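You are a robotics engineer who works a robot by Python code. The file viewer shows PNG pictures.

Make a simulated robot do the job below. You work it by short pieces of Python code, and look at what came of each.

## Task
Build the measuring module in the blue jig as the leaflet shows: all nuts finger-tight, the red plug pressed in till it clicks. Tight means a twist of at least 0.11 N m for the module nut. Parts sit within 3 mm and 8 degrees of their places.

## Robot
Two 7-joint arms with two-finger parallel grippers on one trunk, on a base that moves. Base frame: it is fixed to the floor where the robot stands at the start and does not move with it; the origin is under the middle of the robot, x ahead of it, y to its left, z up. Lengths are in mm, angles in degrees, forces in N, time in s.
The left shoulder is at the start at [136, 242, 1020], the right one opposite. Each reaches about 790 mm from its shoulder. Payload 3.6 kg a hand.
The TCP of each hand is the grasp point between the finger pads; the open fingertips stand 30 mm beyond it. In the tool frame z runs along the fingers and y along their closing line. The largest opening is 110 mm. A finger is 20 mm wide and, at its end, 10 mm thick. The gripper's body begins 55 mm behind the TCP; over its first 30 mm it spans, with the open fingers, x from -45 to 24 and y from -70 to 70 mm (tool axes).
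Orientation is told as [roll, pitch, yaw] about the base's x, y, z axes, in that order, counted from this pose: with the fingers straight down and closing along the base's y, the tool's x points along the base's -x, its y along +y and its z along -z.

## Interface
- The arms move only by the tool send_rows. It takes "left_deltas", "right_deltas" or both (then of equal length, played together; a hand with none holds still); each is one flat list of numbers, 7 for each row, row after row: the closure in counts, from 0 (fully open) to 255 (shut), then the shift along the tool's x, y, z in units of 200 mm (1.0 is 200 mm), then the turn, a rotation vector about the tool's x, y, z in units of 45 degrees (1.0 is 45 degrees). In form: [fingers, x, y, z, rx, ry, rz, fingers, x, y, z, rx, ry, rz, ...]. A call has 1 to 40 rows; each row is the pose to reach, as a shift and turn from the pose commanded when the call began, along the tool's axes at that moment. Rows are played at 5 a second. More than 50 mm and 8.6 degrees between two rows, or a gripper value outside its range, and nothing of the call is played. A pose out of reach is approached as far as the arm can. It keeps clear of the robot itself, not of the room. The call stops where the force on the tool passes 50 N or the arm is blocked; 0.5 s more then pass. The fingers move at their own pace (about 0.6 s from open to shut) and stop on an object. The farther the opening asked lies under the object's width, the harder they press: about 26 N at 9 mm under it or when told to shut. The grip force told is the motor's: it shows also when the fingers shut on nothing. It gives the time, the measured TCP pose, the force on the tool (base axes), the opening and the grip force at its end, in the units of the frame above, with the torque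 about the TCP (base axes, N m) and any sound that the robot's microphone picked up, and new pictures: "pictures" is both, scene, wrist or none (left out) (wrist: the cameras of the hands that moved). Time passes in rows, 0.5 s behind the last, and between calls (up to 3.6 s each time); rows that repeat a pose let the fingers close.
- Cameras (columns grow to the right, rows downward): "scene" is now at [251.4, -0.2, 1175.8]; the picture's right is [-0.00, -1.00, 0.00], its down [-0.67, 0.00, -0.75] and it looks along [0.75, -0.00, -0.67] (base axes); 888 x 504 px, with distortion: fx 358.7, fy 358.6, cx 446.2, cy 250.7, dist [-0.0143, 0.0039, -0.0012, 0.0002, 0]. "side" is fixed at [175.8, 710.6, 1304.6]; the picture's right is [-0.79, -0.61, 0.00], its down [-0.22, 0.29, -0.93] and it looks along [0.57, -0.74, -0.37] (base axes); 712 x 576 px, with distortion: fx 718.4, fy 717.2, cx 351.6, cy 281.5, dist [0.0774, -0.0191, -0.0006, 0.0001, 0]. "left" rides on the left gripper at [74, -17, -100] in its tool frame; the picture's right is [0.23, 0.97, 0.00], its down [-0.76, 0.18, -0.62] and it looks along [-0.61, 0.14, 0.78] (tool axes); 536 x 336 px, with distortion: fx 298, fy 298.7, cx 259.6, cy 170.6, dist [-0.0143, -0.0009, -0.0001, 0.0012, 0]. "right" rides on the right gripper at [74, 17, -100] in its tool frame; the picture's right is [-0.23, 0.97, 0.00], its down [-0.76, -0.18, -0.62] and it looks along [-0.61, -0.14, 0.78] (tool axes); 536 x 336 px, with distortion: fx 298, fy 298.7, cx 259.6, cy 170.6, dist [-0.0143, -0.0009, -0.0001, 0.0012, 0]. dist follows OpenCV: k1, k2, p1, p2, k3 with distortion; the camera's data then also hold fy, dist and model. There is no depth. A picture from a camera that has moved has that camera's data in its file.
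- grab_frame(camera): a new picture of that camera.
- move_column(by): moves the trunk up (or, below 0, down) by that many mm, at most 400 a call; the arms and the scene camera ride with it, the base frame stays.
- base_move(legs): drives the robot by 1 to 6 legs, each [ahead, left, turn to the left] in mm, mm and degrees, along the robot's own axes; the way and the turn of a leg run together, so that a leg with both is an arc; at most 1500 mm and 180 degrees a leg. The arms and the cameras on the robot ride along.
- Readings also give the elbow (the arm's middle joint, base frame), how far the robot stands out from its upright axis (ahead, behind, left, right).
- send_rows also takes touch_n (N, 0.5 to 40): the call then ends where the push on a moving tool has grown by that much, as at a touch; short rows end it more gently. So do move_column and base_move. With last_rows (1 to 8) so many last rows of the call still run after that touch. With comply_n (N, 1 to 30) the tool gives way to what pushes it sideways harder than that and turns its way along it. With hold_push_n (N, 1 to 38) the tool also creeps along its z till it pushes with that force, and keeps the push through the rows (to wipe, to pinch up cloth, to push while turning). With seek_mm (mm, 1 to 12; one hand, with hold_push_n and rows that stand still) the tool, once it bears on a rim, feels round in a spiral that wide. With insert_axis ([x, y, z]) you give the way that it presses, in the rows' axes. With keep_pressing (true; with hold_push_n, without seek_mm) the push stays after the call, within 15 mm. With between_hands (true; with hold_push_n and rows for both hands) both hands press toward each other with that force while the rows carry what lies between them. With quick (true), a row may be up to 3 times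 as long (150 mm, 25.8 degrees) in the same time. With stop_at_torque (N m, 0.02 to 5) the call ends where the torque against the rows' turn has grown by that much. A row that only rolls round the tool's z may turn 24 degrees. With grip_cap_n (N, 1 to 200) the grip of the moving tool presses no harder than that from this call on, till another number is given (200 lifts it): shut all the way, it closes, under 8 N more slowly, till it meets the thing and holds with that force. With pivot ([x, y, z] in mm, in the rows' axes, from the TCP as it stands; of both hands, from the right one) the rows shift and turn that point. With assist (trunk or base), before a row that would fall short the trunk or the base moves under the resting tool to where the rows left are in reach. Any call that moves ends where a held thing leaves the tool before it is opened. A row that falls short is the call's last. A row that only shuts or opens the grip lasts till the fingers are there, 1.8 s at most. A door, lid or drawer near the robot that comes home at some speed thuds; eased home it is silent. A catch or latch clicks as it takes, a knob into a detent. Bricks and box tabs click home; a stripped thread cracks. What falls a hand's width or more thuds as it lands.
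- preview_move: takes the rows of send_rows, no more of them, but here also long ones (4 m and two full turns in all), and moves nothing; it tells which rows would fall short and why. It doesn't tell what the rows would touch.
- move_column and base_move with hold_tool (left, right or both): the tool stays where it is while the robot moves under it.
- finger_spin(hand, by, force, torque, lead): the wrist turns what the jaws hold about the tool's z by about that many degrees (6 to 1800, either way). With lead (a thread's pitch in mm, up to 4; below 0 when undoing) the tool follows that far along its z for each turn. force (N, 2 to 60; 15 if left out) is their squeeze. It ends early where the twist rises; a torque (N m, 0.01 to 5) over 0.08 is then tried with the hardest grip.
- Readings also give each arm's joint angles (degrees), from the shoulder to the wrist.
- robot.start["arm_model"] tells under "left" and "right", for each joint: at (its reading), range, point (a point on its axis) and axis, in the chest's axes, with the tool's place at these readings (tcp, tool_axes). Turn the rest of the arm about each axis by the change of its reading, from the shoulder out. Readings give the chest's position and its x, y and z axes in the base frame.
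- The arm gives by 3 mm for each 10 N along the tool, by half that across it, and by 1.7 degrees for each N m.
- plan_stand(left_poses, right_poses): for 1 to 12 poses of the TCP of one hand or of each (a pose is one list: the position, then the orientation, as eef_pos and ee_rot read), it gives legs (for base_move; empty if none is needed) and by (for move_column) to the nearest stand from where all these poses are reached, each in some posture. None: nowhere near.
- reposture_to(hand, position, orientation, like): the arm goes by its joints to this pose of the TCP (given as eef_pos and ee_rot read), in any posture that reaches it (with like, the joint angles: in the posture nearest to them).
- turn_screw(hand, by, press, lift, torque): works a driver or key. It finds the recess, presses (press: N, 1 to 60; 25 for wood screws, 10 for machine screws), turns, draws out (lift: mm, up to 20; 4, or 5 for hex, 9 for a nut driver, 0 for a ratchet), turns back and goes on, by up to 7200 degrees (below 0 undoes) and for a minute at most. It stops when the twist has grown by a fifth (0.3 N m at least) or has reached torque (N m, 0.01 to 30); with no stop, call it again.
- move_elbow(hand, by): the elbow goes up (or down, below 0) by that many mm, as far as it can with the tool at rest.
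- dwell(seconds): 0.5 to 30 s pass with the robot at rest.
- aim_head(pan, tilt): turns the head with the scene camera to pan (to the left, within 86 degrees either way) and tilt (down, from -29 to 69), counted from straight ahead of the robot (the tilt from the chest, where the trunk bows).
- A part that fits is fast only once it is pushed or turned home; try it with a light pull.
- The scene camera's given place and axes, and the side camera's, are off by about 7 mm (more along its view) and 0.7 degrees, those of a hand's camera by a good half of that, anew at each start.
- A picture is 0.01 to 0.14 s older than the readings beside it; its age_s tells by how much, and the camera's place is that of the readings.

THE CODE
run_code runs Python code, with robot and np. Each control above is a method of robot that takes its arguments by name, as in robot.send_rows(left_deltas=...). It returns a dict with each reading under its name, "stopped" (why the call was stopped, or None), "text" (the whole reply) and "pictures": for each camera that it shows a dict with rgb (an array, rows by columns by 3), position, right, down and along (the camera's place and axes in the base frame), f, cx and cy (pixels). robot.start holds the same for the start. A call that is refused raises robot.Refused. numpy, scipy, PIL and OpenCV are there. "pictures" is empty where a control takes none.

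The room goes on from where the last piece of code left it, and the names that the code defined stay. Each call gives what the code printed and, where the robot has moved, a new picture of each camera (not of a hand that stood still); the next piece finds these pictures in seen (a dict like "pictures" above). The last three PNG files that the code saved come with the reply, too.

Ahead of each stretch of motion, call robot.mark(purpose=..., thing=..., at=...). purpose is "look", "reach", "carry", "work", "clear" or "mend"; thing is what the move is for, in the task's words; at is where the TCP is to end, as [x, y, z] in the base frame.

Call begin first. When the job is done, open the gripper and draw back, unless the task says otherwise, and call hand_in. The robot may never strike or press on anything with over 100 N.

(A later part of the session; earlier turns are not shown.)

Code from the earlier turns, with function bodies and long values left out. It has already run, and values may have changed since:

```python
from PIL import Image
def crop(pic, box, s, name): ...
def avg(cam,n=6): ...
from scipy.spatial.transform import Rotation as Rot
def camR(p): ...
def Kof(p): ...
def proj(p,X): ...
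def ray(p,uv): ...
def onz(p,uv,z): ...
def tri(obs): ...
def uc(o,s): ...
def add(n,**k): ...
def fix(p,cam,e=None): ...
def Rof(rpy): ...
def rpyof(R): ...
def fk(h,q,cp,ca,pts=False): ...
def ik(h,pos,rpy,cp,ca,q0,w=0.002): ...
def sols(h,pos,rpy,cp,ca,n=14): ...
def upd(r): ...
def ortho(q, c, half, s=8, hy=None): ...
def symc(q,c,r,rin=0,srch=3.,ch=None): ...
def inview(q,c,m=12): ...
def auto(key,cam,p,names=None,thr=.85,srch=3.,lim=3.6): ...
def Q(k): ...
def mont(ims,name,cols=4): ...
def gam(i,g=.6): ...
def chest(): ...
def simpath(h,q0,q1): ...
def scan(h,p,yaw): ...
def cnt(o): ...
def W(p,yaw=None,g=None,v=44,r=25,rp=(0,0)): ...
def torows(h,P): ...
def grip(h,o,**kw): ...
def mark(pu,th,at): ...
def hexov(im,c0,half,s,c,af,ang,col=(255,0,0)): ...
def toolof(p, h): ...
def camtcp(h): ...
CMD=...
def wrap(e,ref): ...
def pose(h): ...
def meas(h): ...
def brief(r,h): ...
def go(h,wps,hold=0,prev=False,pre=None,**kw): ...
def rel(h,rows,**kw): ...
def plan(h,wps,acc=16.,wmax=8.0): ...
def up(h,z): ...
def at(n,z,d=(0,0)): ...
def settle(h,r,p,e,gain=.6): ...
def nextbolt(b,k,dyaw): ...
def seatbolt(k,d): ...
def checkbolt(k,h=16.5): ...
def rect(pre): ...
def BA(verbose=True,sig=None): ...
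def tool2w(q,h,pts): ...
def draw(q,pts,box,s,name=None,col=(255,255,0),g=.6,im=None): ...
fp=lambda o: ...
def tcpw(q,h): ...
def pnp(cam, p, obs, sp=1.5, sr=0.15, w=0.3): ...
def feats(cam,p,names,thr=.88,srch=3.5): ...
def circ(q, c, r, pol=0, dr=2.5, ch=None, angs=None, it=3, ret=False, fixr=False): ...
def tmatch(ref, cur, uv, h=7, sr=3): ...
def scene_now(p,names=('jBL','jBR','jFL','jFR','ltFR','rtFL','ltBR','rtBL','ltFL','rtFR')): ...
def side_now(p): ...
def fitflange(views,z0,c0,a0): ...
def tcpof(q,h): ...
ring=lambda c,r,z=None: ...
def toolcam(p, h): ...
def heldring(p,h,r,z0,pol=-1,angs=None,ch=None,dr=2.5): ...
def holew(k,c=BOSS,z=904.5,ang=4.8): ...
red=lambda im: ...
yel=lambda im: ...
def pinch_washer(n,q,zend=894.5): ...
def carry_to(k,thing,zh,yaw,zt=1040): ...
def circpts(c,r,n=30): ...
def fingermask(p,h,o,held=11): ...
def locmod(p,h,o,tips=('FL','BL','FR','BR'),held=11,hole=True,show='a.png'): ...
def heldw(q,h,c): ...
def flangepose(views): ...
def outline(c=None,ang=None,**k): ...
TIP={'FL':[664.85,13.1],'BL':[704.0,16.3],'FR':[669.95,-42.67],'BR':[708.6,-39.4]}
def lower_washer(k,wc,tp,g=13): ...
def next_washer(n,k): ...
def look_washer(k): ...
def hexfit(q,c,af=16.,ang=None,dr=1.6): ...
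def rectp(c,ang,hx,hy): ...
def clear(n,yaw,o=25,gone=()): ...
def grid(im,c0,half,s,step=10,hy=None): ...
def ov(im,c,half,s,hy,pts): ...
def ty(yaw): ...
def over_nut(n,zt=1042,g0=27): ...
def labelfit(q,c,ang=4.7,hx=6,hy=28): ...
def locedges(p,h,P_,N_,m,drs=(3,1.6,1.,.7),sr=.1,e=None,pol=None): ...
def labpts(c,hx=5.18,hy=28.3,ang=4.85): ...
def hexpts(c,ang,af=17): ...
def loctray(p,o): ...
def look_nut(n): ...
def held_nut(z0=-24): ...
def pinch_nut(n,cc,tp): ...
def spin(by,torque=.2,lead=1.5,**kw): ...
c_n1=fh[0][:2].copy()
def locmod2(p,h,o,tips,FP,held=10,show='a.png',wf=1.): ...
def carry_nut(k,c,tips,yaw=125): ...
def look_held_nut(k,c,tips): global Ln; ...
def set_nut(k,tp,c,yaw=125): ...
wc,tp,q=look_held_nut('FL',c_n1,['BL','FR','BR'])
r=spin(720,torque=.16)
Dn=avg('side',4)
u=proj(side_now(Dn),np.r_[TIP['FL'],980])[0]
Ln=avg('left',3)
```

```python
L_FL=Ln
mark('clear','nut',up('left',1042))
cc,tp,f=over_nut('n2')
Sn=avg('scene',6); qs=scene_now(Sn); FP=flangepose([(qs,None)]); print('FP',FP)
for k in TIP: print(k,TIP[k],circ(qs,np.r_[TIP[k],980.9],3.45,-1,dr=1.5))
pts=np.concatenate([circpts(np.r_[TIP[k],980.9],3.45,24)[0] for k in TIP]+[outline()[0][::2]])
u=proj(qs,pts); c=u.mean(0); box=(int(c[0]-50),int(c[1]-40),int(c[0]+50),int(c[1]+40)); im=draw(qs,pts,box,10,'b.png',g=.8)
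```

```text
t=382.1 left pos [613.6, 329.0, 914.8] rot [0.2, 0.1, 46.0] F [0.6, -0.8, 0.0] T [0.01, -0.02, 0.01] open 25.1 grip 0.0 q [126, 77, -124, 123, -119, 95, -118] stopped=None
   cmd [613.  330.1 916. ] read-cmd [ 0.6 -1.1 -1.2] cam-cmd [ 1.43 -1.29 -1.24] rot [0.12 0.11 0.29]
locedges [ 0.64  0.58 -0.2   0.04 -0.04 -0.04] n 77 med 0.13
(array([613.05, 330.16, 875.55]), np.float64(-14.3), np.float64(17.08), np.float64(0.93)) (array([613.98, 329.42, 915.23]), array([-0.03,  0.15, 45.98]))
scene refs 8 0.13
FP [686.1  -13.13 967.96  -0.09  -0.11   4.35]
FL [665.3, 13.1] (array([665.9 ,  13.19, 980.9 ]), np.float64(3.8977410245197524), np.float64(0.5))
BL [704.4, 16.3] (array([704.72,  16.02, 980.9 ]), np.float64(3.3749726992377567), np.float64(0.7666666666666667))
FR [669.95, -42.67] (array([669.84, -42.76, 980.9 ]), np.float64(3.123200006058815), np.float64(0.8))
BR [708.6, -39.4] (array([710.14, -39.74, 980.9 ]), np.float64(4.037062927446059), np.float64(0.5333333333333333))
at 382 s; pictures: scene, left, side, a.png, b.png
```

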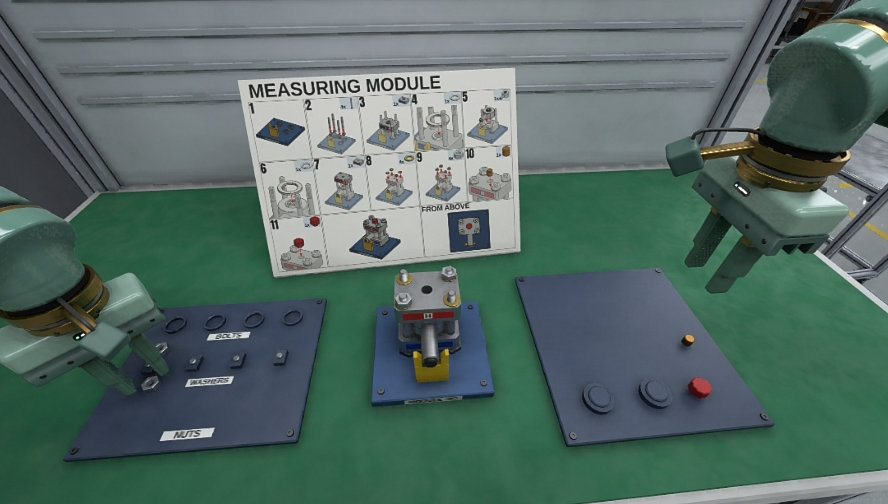

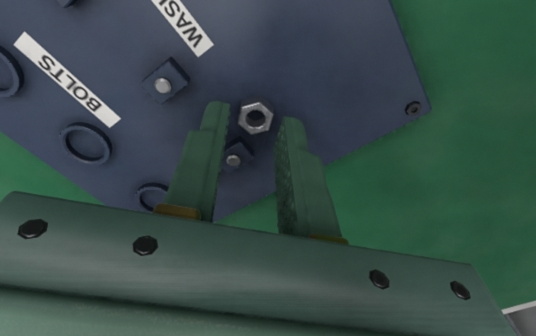

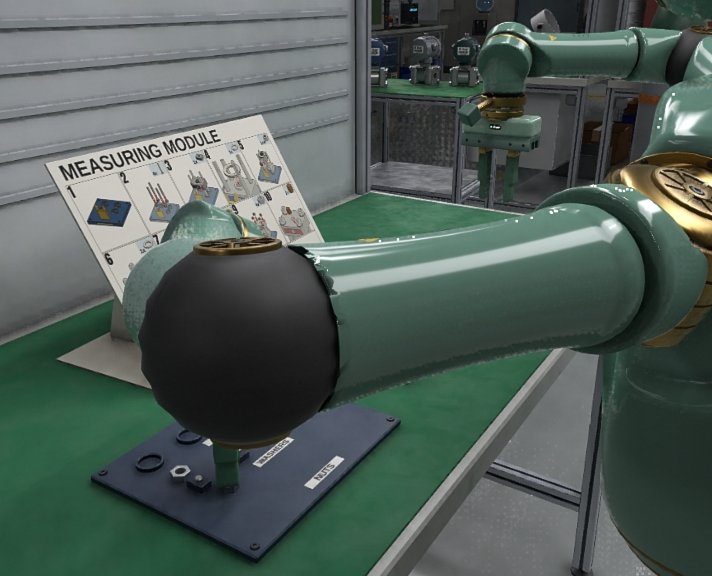

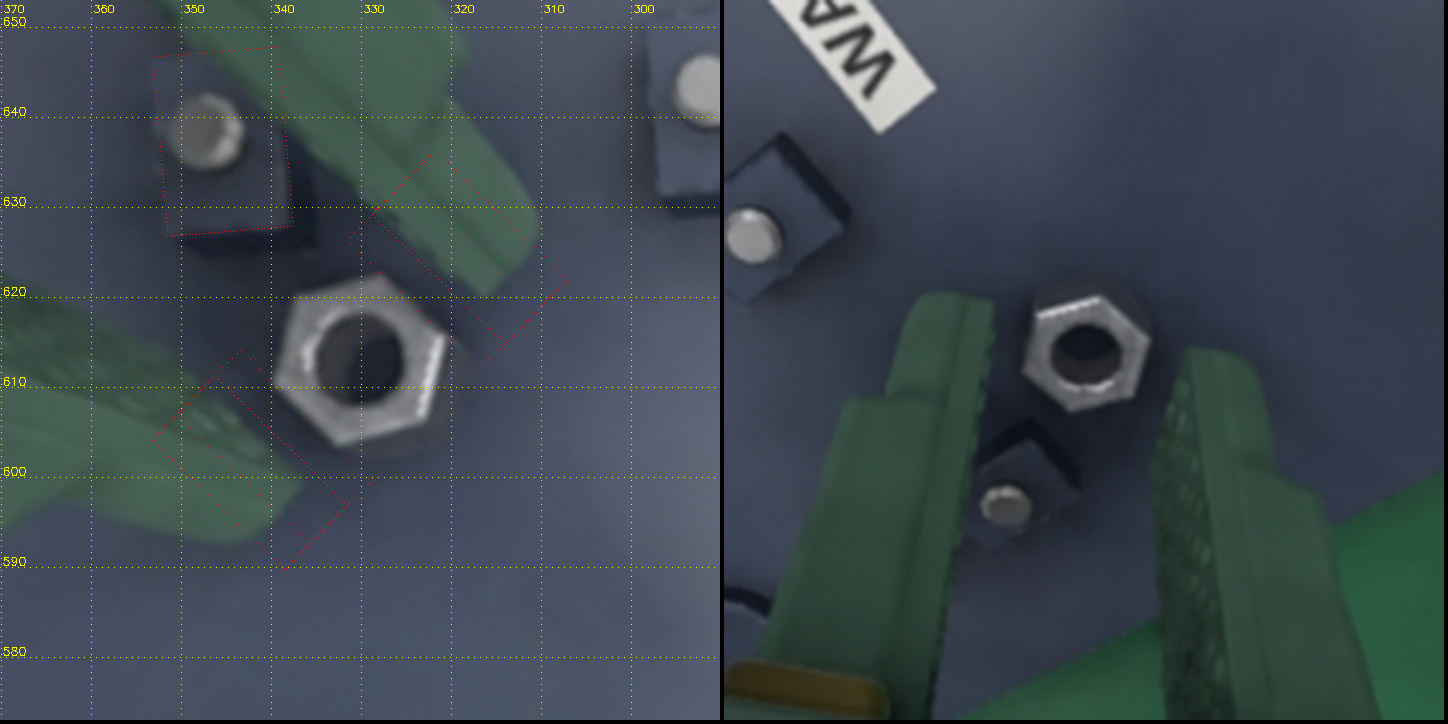

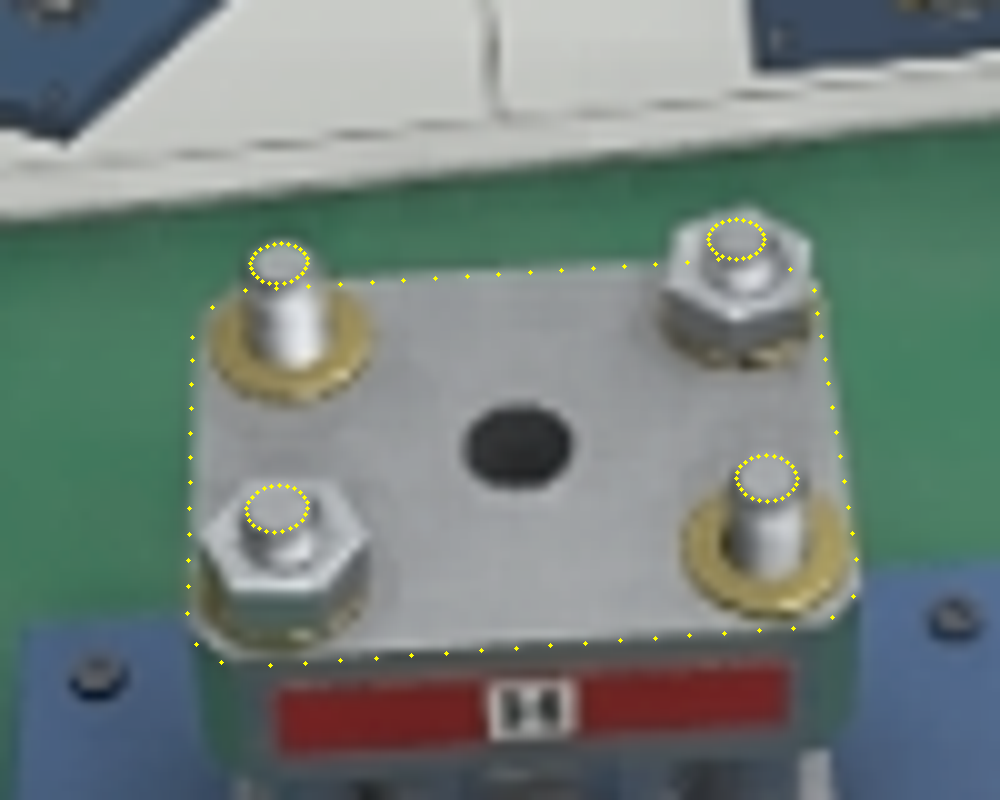

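```python
S382=Sn; q382=qs
def nutang(qs,k,z=977.5):
    best=None
    for a in (0,20,40):
        try: f=hexfit(qs,np.r_[TIP[k],z],17,a,dr=1.8)
        except Exception as e: continue
        if best is None or f[3]>best[3]: best=f
    return best
print('BR',nutang(qs,'BR'),'FL',nutang(qs,'FL'))
r=pinch_nut('n2',cc,tp)
if r is not None:
    fh,Ln=held_nut(); c_n2=fh[0][:2].copy()
    if abs(r['left_opening']-16.2)<.6 and np.hypot(*c_n2)<1.5:
        wc,tp,q=carry_nut('FR',c_n2,['BL'])
```

```text
BR (array([707.76, -40.  , 977.5 ]), np.float64(-4.1), np.float64(17.16), np.float64(0.83)) FL (array([664.25,  12.4 , 977.5 ]), np.float64(29.5), np.float64(16.66), np.float64(0.98))
t=383.6 left pos [610.7, 329.2, 900.1] rot [0.1, 0.1, 45.5] F [-0.9, 0.7, -0.6] T [0.01, 0.02, 0.04] open 25.1 grip 0.0 q [124, 77, -124, 122, -120, 92, -117] stopped=None
   cmd [613.05 330.16 899.6 ] read-cmd [-2.35 -0.96  0.5 ] cam-cmd [-1.71 -1.45 -0.13] rot [ 0.04  0.18 -0.23]
t=384.1 left pos [611.1, 329.2, 899.6] rot [0.1, 0.1, 45.5] F [-0.5, -0.7, 0.5] T [-0.01, 0.01, -0.05] open 16.1 grip 25.7 q [123, 77, -124, 122, -120, 92, -117] stopped=None
   cmd [611.83 329.43 899.71] read-cmd [-0.73 -0.23 -0.11] cam-cmd [-0.04 -0.74 -0.77] rot [ 0.03  0.12 -0.14]
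nut in hand (array([  0.65,  -0.17, -24.  ]), np.float64(-0.9), np.float64(17.16), np.float64(0.62))
t=387.9 left pos [669.2, -44.6, 1019.2] rot [-0.1, 0.2, 125.1] F [-0.4, 0.3, 0.4] T [0.01, 0.04, -0.03] open 16.1 grip 25.6 q [118, 11, -96, 94, -107, 104, -6] stopped=None
   cmd [ 669.95  -42.67 1018.  ] read-cmd [-0.75 -1.93  1.2 ] cam-cmd [ 0.46  0.08 -0.45] rot [-0.18  0.21  0.11]
locmod [ 0.7   1.8  -1.52 -0.01  0.01  0.1 ] n 122 med 0.13
(array([ 669.44,  -42.91, 1019.87]), array([ -0.19,   0.22, 125.06])) [669.33 -42.31 996.07] [ 0.62 -0.36]
at 388 s; pictures: scene, left, side, a.png
```

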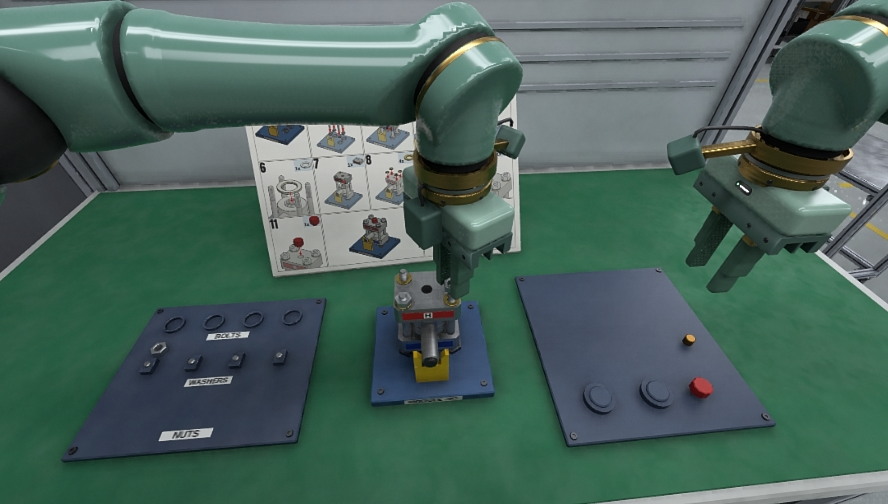

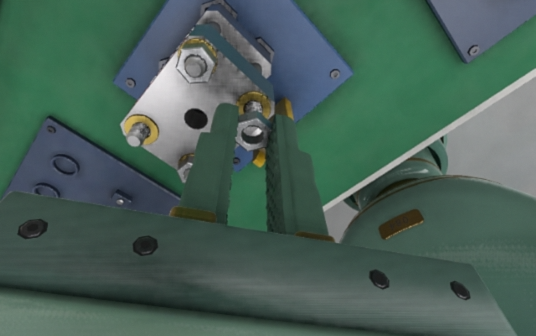

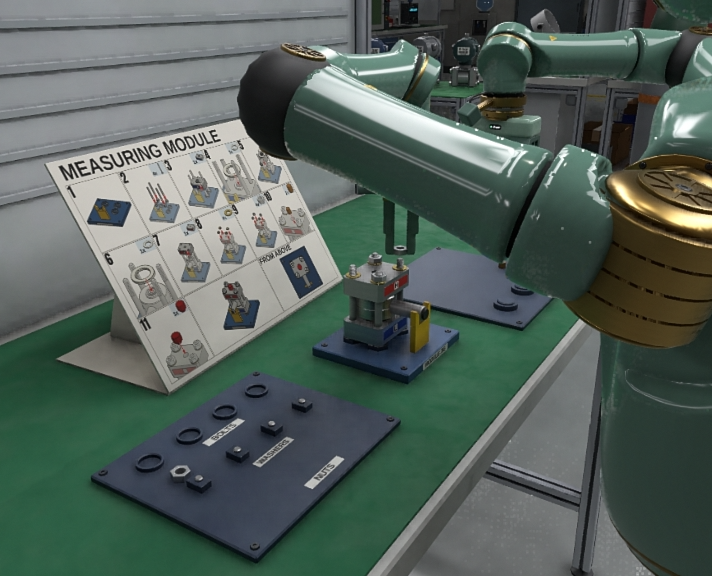

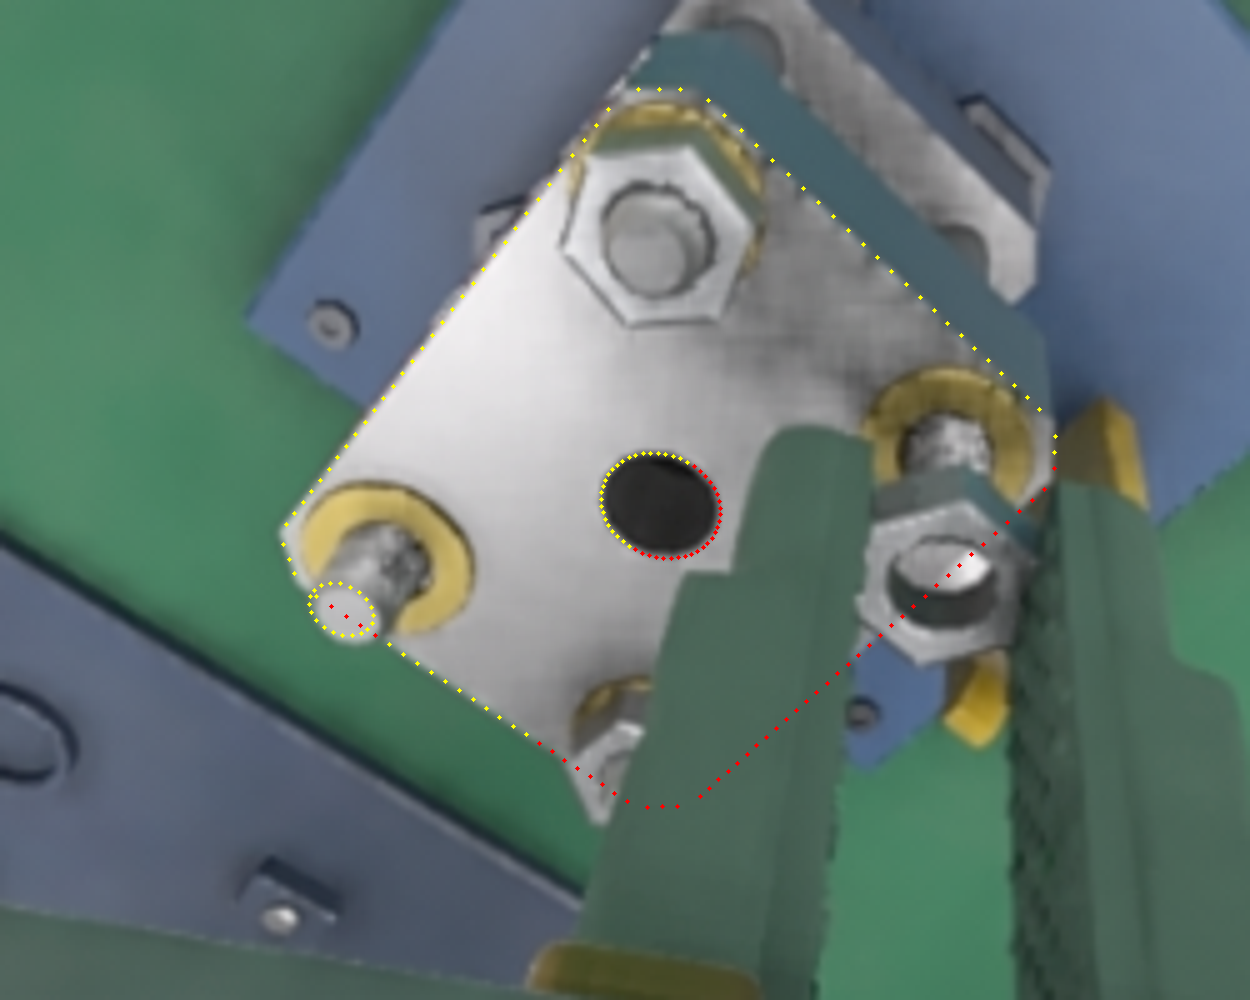

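```python
r=set_nut('FR',tp,c_n2)
wc,tp,q=look_held_nut('FR',c_n2,['BL'])
def sidecrop(k,name='b.png'):
    Dn=avg('side',4); u=proj(side_now(Dn),np.r_[TIP[k],980])[0]; crop(Dn,(int(u[0]-45),int(u[1]-40),int(u[0]+45),int(u[1]+40)),10,name)
sidecrop('FR')
```

```text
corr [ 0.74 -0.39]
t=390.7 left pos [670.0, -43.7, 1006.0] rot [0.1, 0.0, 125.1] F [-1.2, -0.9, 1.7] T [0.0, 0.08, -0.02] open 16.1 grip 26.4 q [116, 11, -97, 94, -108, 103, -6] stopped=stopped in row 10 (left hand): the force on the tool changed by as much as was asked; the commanded pose now lies on the row's line, as far along as the tool got
   cmd [ 670.18  -43.3  1005.  ] read-cmd [-0.18 -0.4   1.  ] cam-cmd [ 0.02 -0.57  0.41] rot [ 0.06 -0.    0.11]
locmod [-0.66  1.62 -0.56  0.01 -0.01  0.26] n 113 med 0.14
(array([ 669.87,  -42.86, 1006.83]), array([  0.17,   0.05, 124.91])) [669.59 -42.29 983.02] [ 0.36 -0.38]
at 391 s; pictures: scene, left, side, a.png, b.png
```

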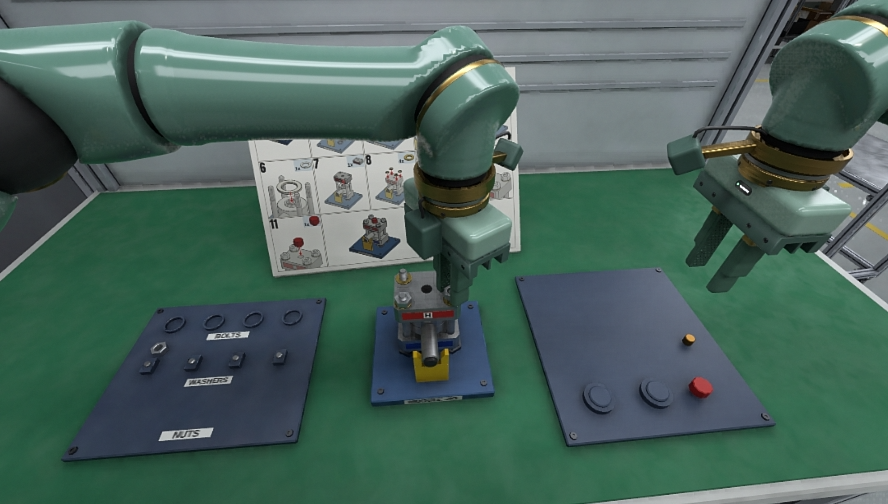

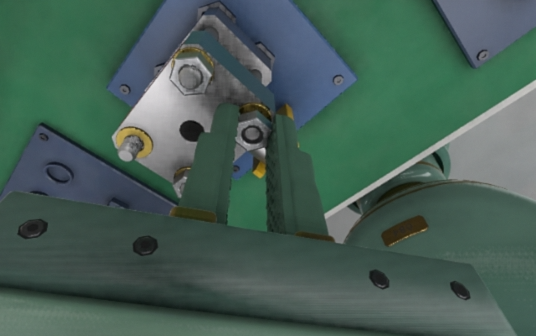

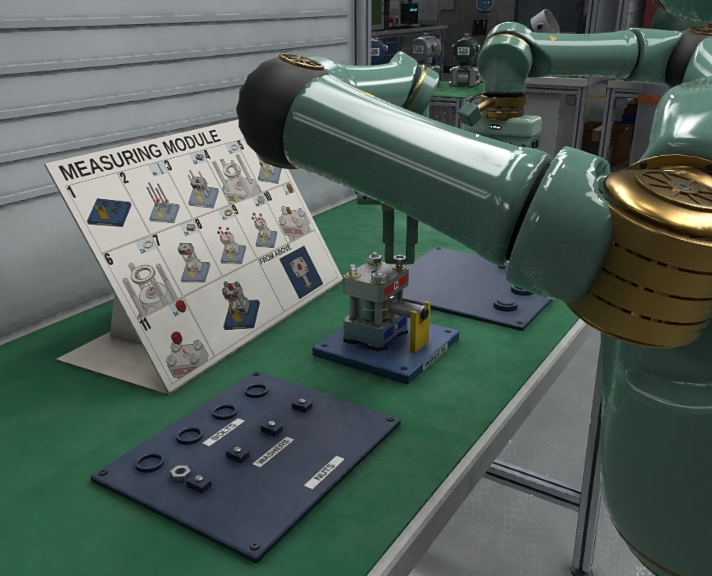

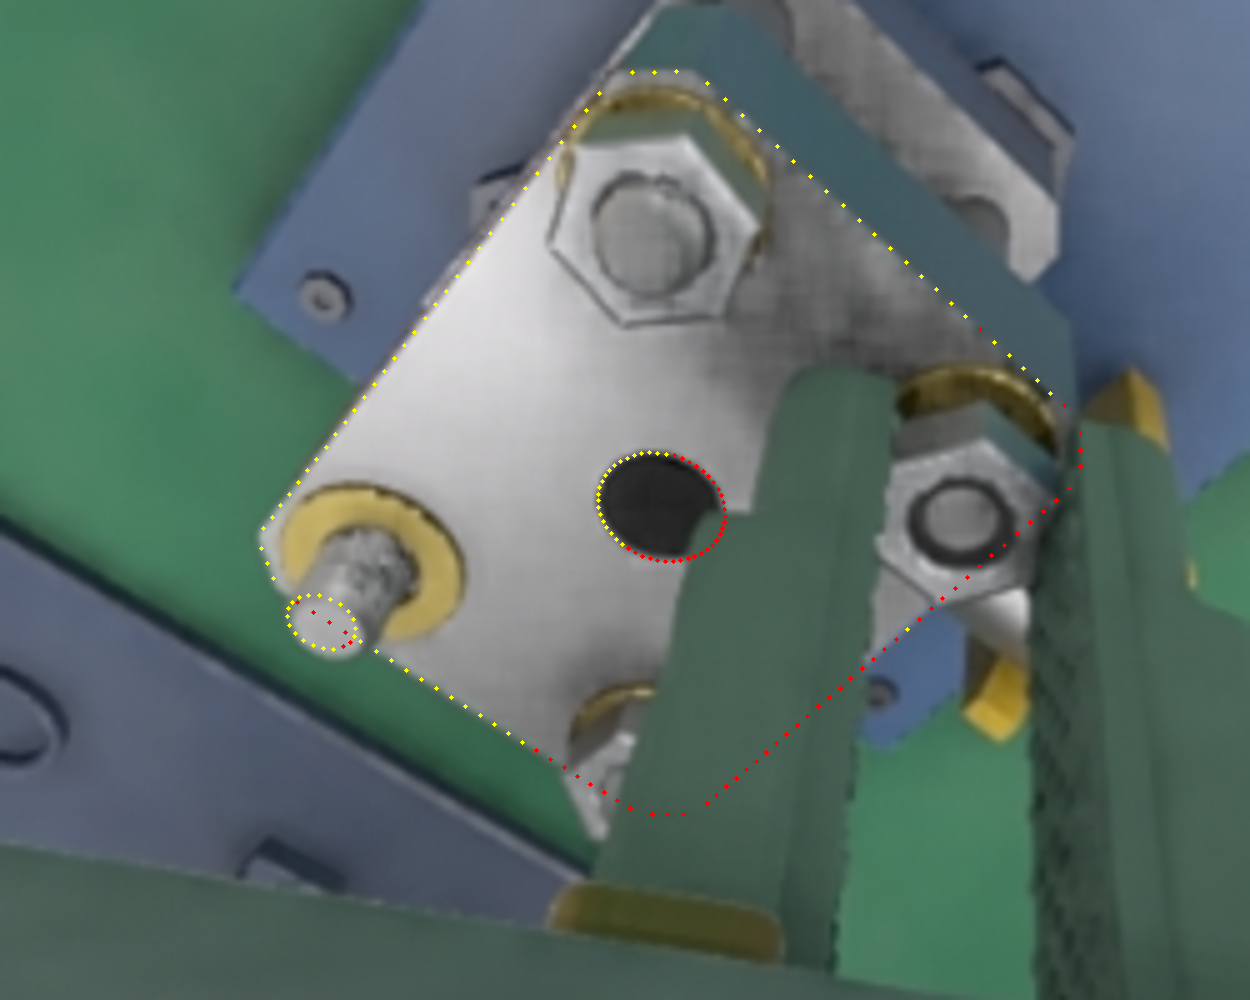

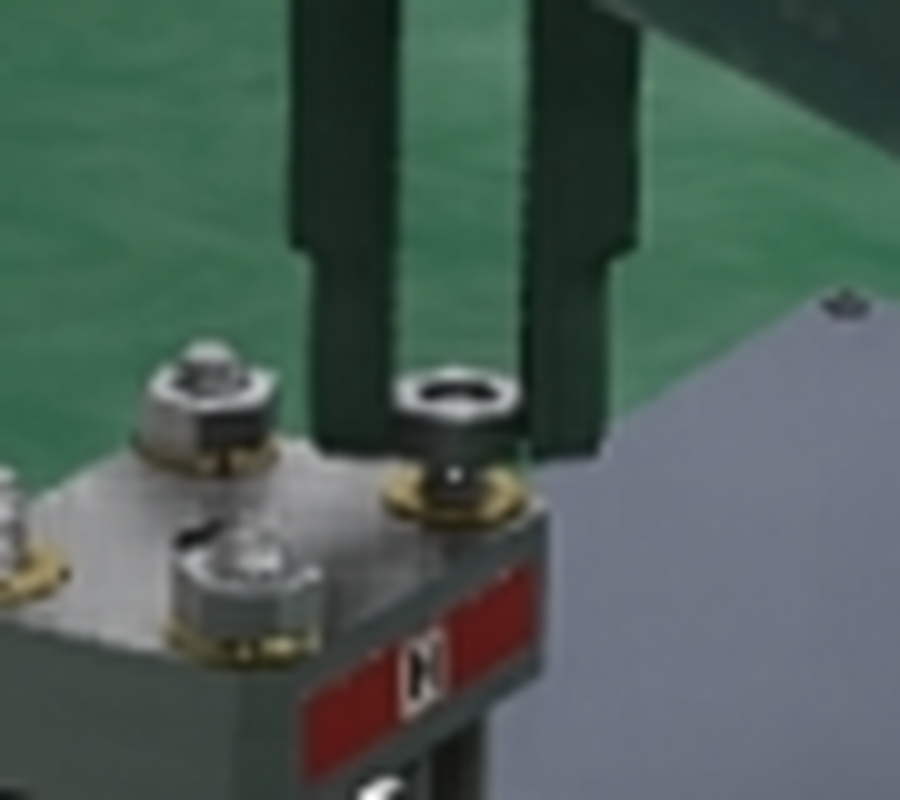

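```python
mark('work','nut',np.r_[TIP['FR'],1001])
r=spin(1800,torque=.16)
if not r['stopped']:
    r=spin(720,torque=.16)
sidecrop('FR')
Ln=avg('left',3); Image.fromarray(Ln['rgb'][0:200,135:385]).resize((1000,800),Image.LANCZOS).save('a.png')
```

```text
t=455.0 left pos [669.1, -41.4, 1001.9] rot [-1.1, -0.4, -15.6] F [-0.7, -0.9, -0.2] T [-0.02, -0.03, 0.0] open 26.7 grip 0.1 q [124, 10, -106, 96, -95, 90, -143] stopped=None fingers rolled: 1220.0 strokes: 8
None
   now [ 668.59  -41.86 1002.01] [ -1.19  -0.39 -15.59]
t=484.5 left pos [667.6, -43.1, 1000.4] rot [0.7, 0.5, 161.4] F [0.5, 0.4, 0.4] T [-0.01, 0.04, -0.01] open 26.7 grip 0.1 q [120, 11, -102, 96, -102, 96, 34] stopped=the twist at the wrist rose to the torque asked for fingers rolled: 218.0 strokes: 4
the twist at the wrist rose to the torque asked for
   now [ 667.7   -42.15 1000.46] [  0.54   0.48 161.4 ]
at 485 s; pictures: scene, left, side, b.png, a.png
```

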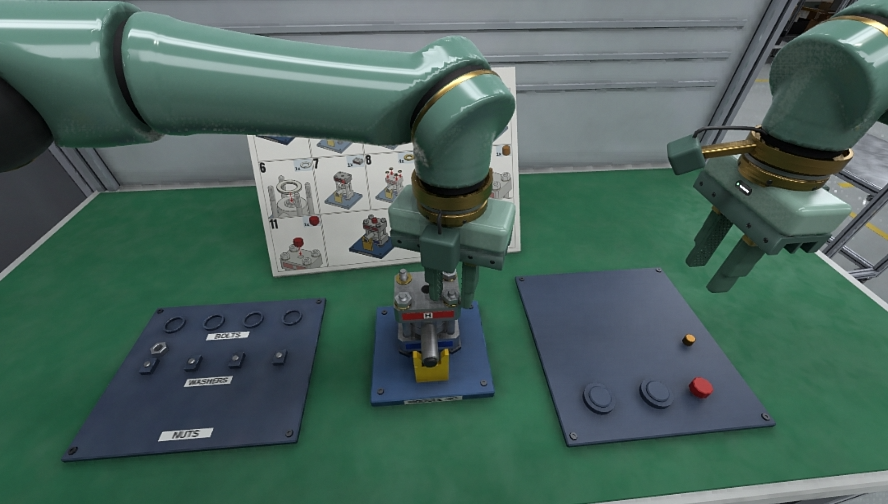

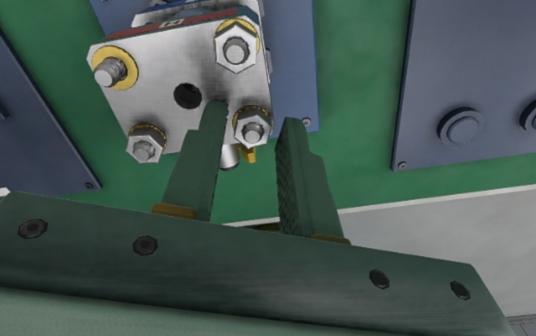

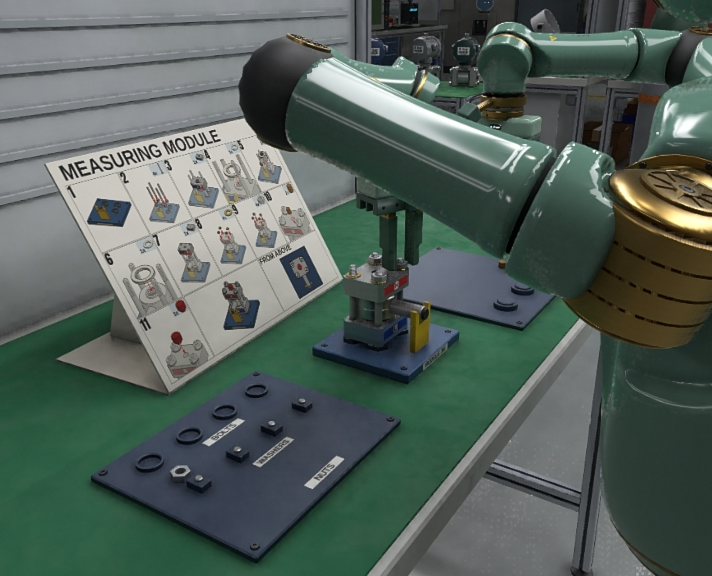

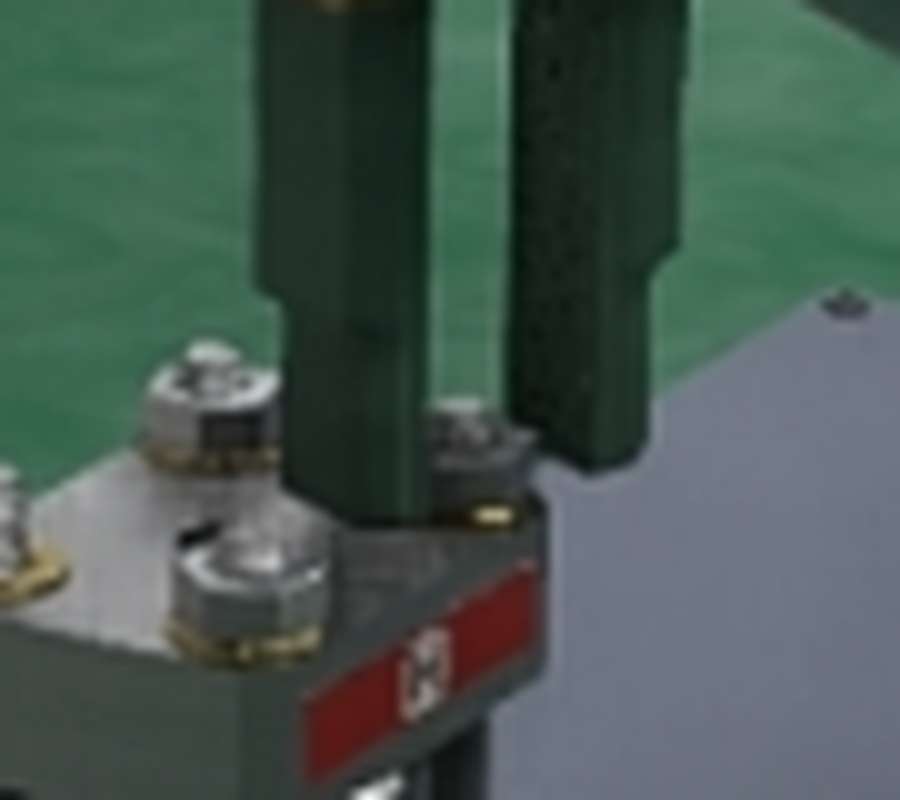

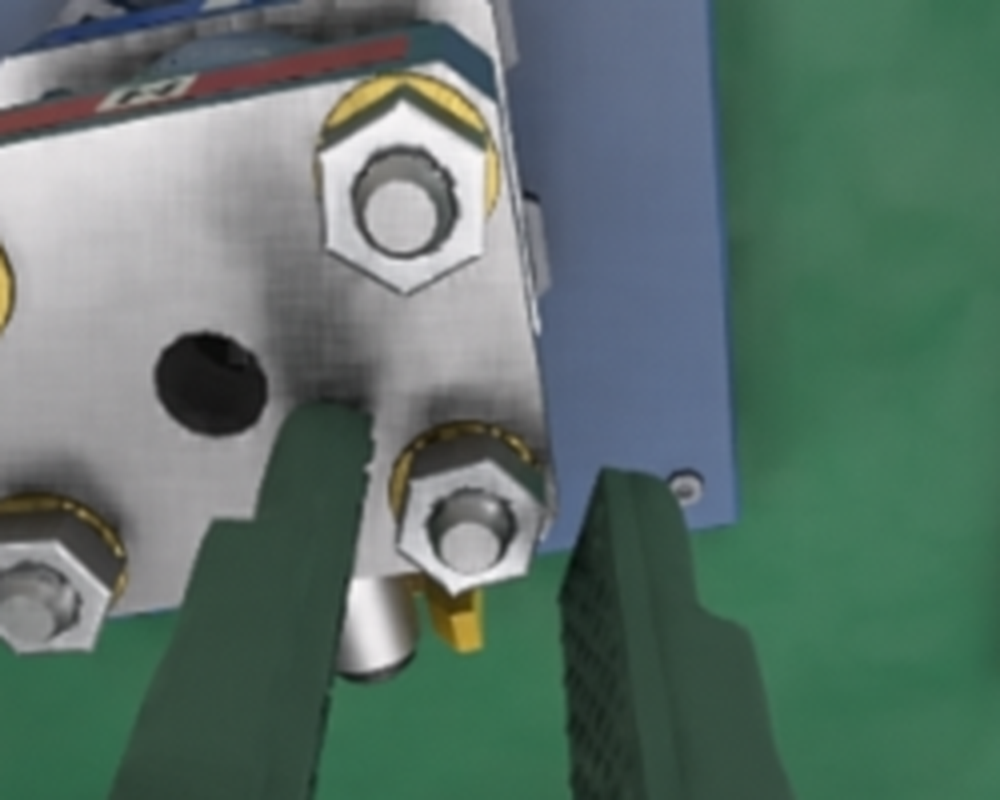

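```python
L_FR=Ln
mark('clear','nut',up('left',1042))
cc,tp,f=over_nut('n3')
def modscene(name='b.png'):
    global Sn,qs,FP
    Sn=avg('scene',6); qs=scene_now(Sn); FP=flangepose([(qs,None)]); print('FP',FP)
    for k in TIP: print(k,TIP[k],circ(qs,np.r_[TIP[k],980.9],3.45,-1,dr=1.5)[0], nutang(qs,k))
    pts=np.concatenate([circpts(np.r_[TIP[k],980.9],3.45,24)[0] for k in TIP]+[outline()[0][::2]])
    u=proj(qs,pts); c=u.mean(0); box=(int(c[0]-50),int(c[1]-40),int(c[0]+50),int(c[1]+40)); im=draw(qs,pts,box,10,name,g=.8)
modscene(); S485=Sn; q485=qs
```

```text
t=489.3 left pos [654.5, 353.8, 914.2] rot [0.1, 0.0, 39.9] F [0.2, 1.0, -0.7] T [-0.01, 0.02, 0.01] open 43.5 grip 0.0 q [126, 73, -124, 112, -115, 92, -131] stopped=None
   cmd [656.01 354.79 916.  ] read-cmd [-1.51 -0.99 -1.8 ] cam-cmd [-0.68 -1.85 -2.4 ] rot [0.07 0.04 0.19]
locedges [ 0.24  0.83  1.   -0.01  0.01 -0.28] n 47 med 0.11
(array([662.41, 347.12, 875.55]), np.float64(-20.3), np.float64(16.98), np.float64(1.0)) (array([655.82, 354.25, 913.36]), array([-0.12,  0.04, 40.11]))
scene refs 5 0.15
FP [686.7  -13.39 967.06   0.27  -0.13   4.73]
FL [665.3, 13.1] [665.21  12.38 980.9 ] (array([663.95,  12.  , 977.5 ]), np.float64(30.5), np.float64(16.81), np.float64(0.9))
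BL [704.4, 16.3] [704.41  15.47 980.9 ] (array([704.39,  16.21, 977.5 ]), np.float64(4.5), np.float64(12.2), np.float64(0.57))
FR [669.95, -42.67] [670.97 -43.03 980.9 ] (array([668.72, -43.46, 977.5 ]), np.float64(-19.3), np.float64(16.6), np.float64(0.79))
BR [708.6, -39.4] [709.71 -39.74 980.9 ] (array([707.44, -40.33, 977.5 ]), np.float64(-4.2), np.float64(17.12), np.float64(0.81))
at 489 s; pictures: scene, left, side, a.png, b.png
```

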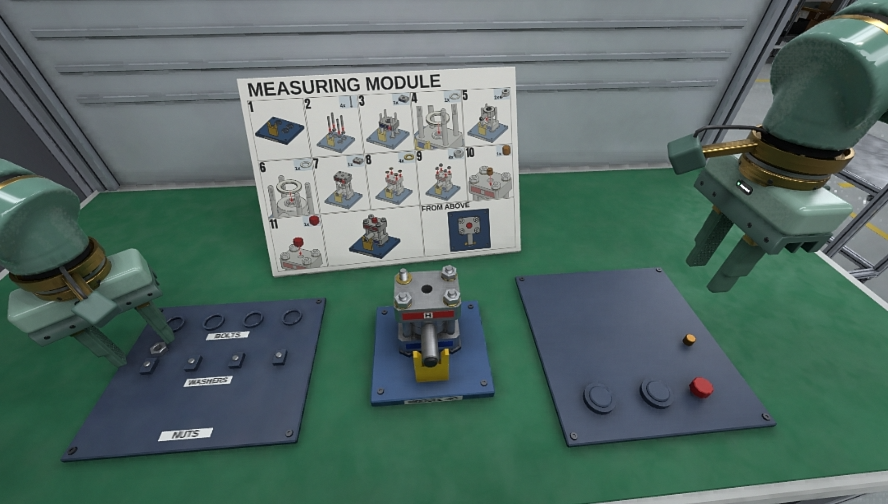

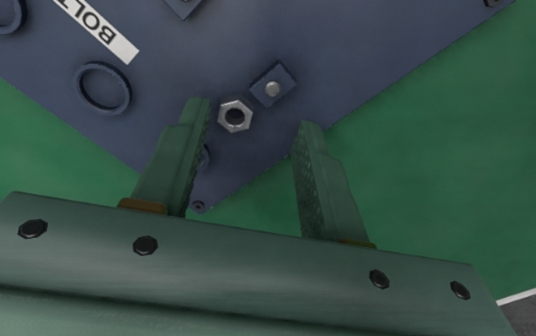

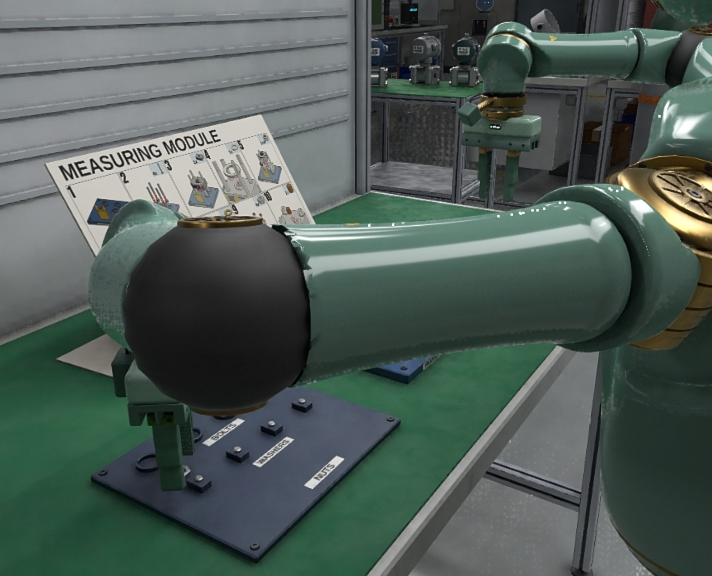

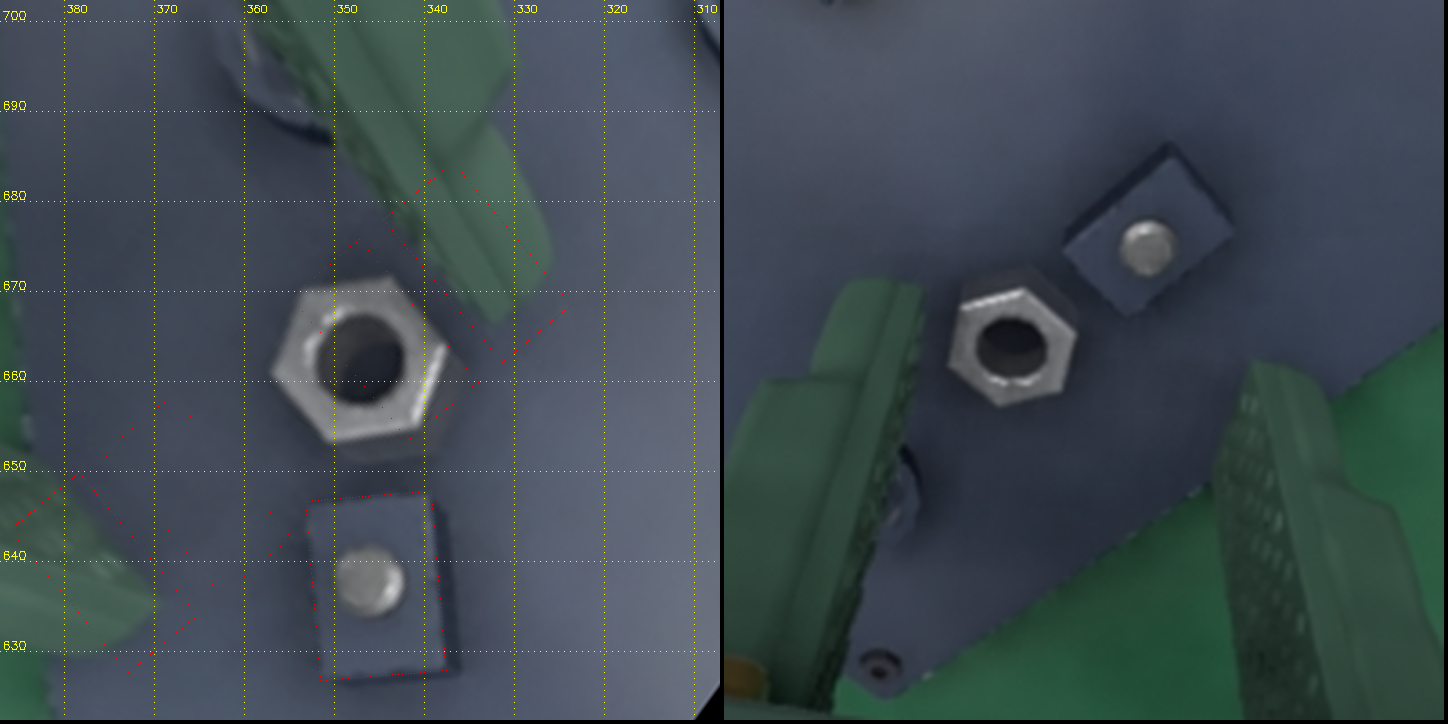

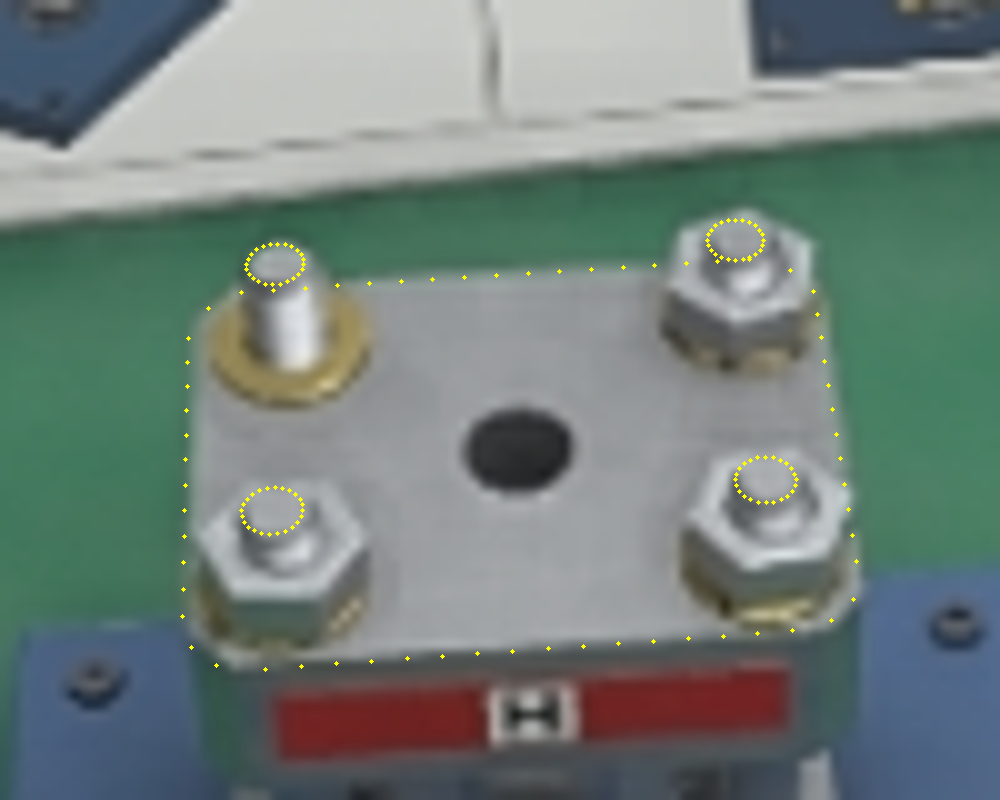

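```python
FP=np.array([686.6,-13.2,966.95,0.2,-0.1,4.73])
q_=locmod2(L_FR,'left',26.7,[],FP,held=12,show='b.png')
for z in (980.9,): print('BL from hand',circ(q_,np.r_[TIP['BL'],z],3.45,-1,dr=1.5))
u=proj(q_,np.r_[TIP['BL'],980.9])[0]; draw(q_,circpts(np.r_[TIP['BL'],980.9],3.45,24)[0],(int(u[0]-30),int(u[1]-35),int(u[0]+40),int(u[1]+25)),12,'c.png',g=.8)
r=pinch_nut('n3',cc,tp)
if r is not None:
    fh,Ln=held_nut(); c_n3=fh[0][:2].copy()
    Image.fromarray(Ln['rgb'][20:220,155:355]).resize((800,800),Image.LANCZOS).save('a.png')
```

```text
locmod [ 1.11 -0.46 -0.87  0.07  0.09 -0.07] n 123 med 0.14
BL from hand (array([703.78,  15.88, 980.9 ]), np.float64(3.4761979282468425), np.float64(0.95))
t=490.5 left pos [654.9, 354.3, 901.8] rot [0.0, 0.0, 39.9] F [0.2, 0.4, -0.3] T [-0.01, -0.01, 0.0] open 43.5 grip 0.0 q [124, 73, -124, 111, -115, 90, -130] stopped=None
   cmd [656.03 354.81 899.6 ] read-cmd [-1.13 -0.51  2.2 ] cam-cmd [0.23 0.84 1.69] rot [-0.06  0.03  0.19]
t=491.9 left pos [654.8, 354.3, 902.2] rot [0.0, 0.0, 39.9] F [1.6, -0.1, 1.0] T [0.03, -0.03, -0.01] open 16.2 grip 25.8 q [124, 73, -124, 111, -115, 90, -130] stopped=None
   cmd [655.76 354.91 900.77] read-cmd [-0.96 -0.61  1.43] cam-cmd [0.33 0.66 0.89] rot [-0.05 -0.01  0.09]
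nut in hand (array([ -2.56,  -0.48, -24.  ]), np.float64(-2.0), np.float64(16.77), np.float64(0.76))
at 492 s; pictures: scene, left, side, b.png, c.png, a.png
```

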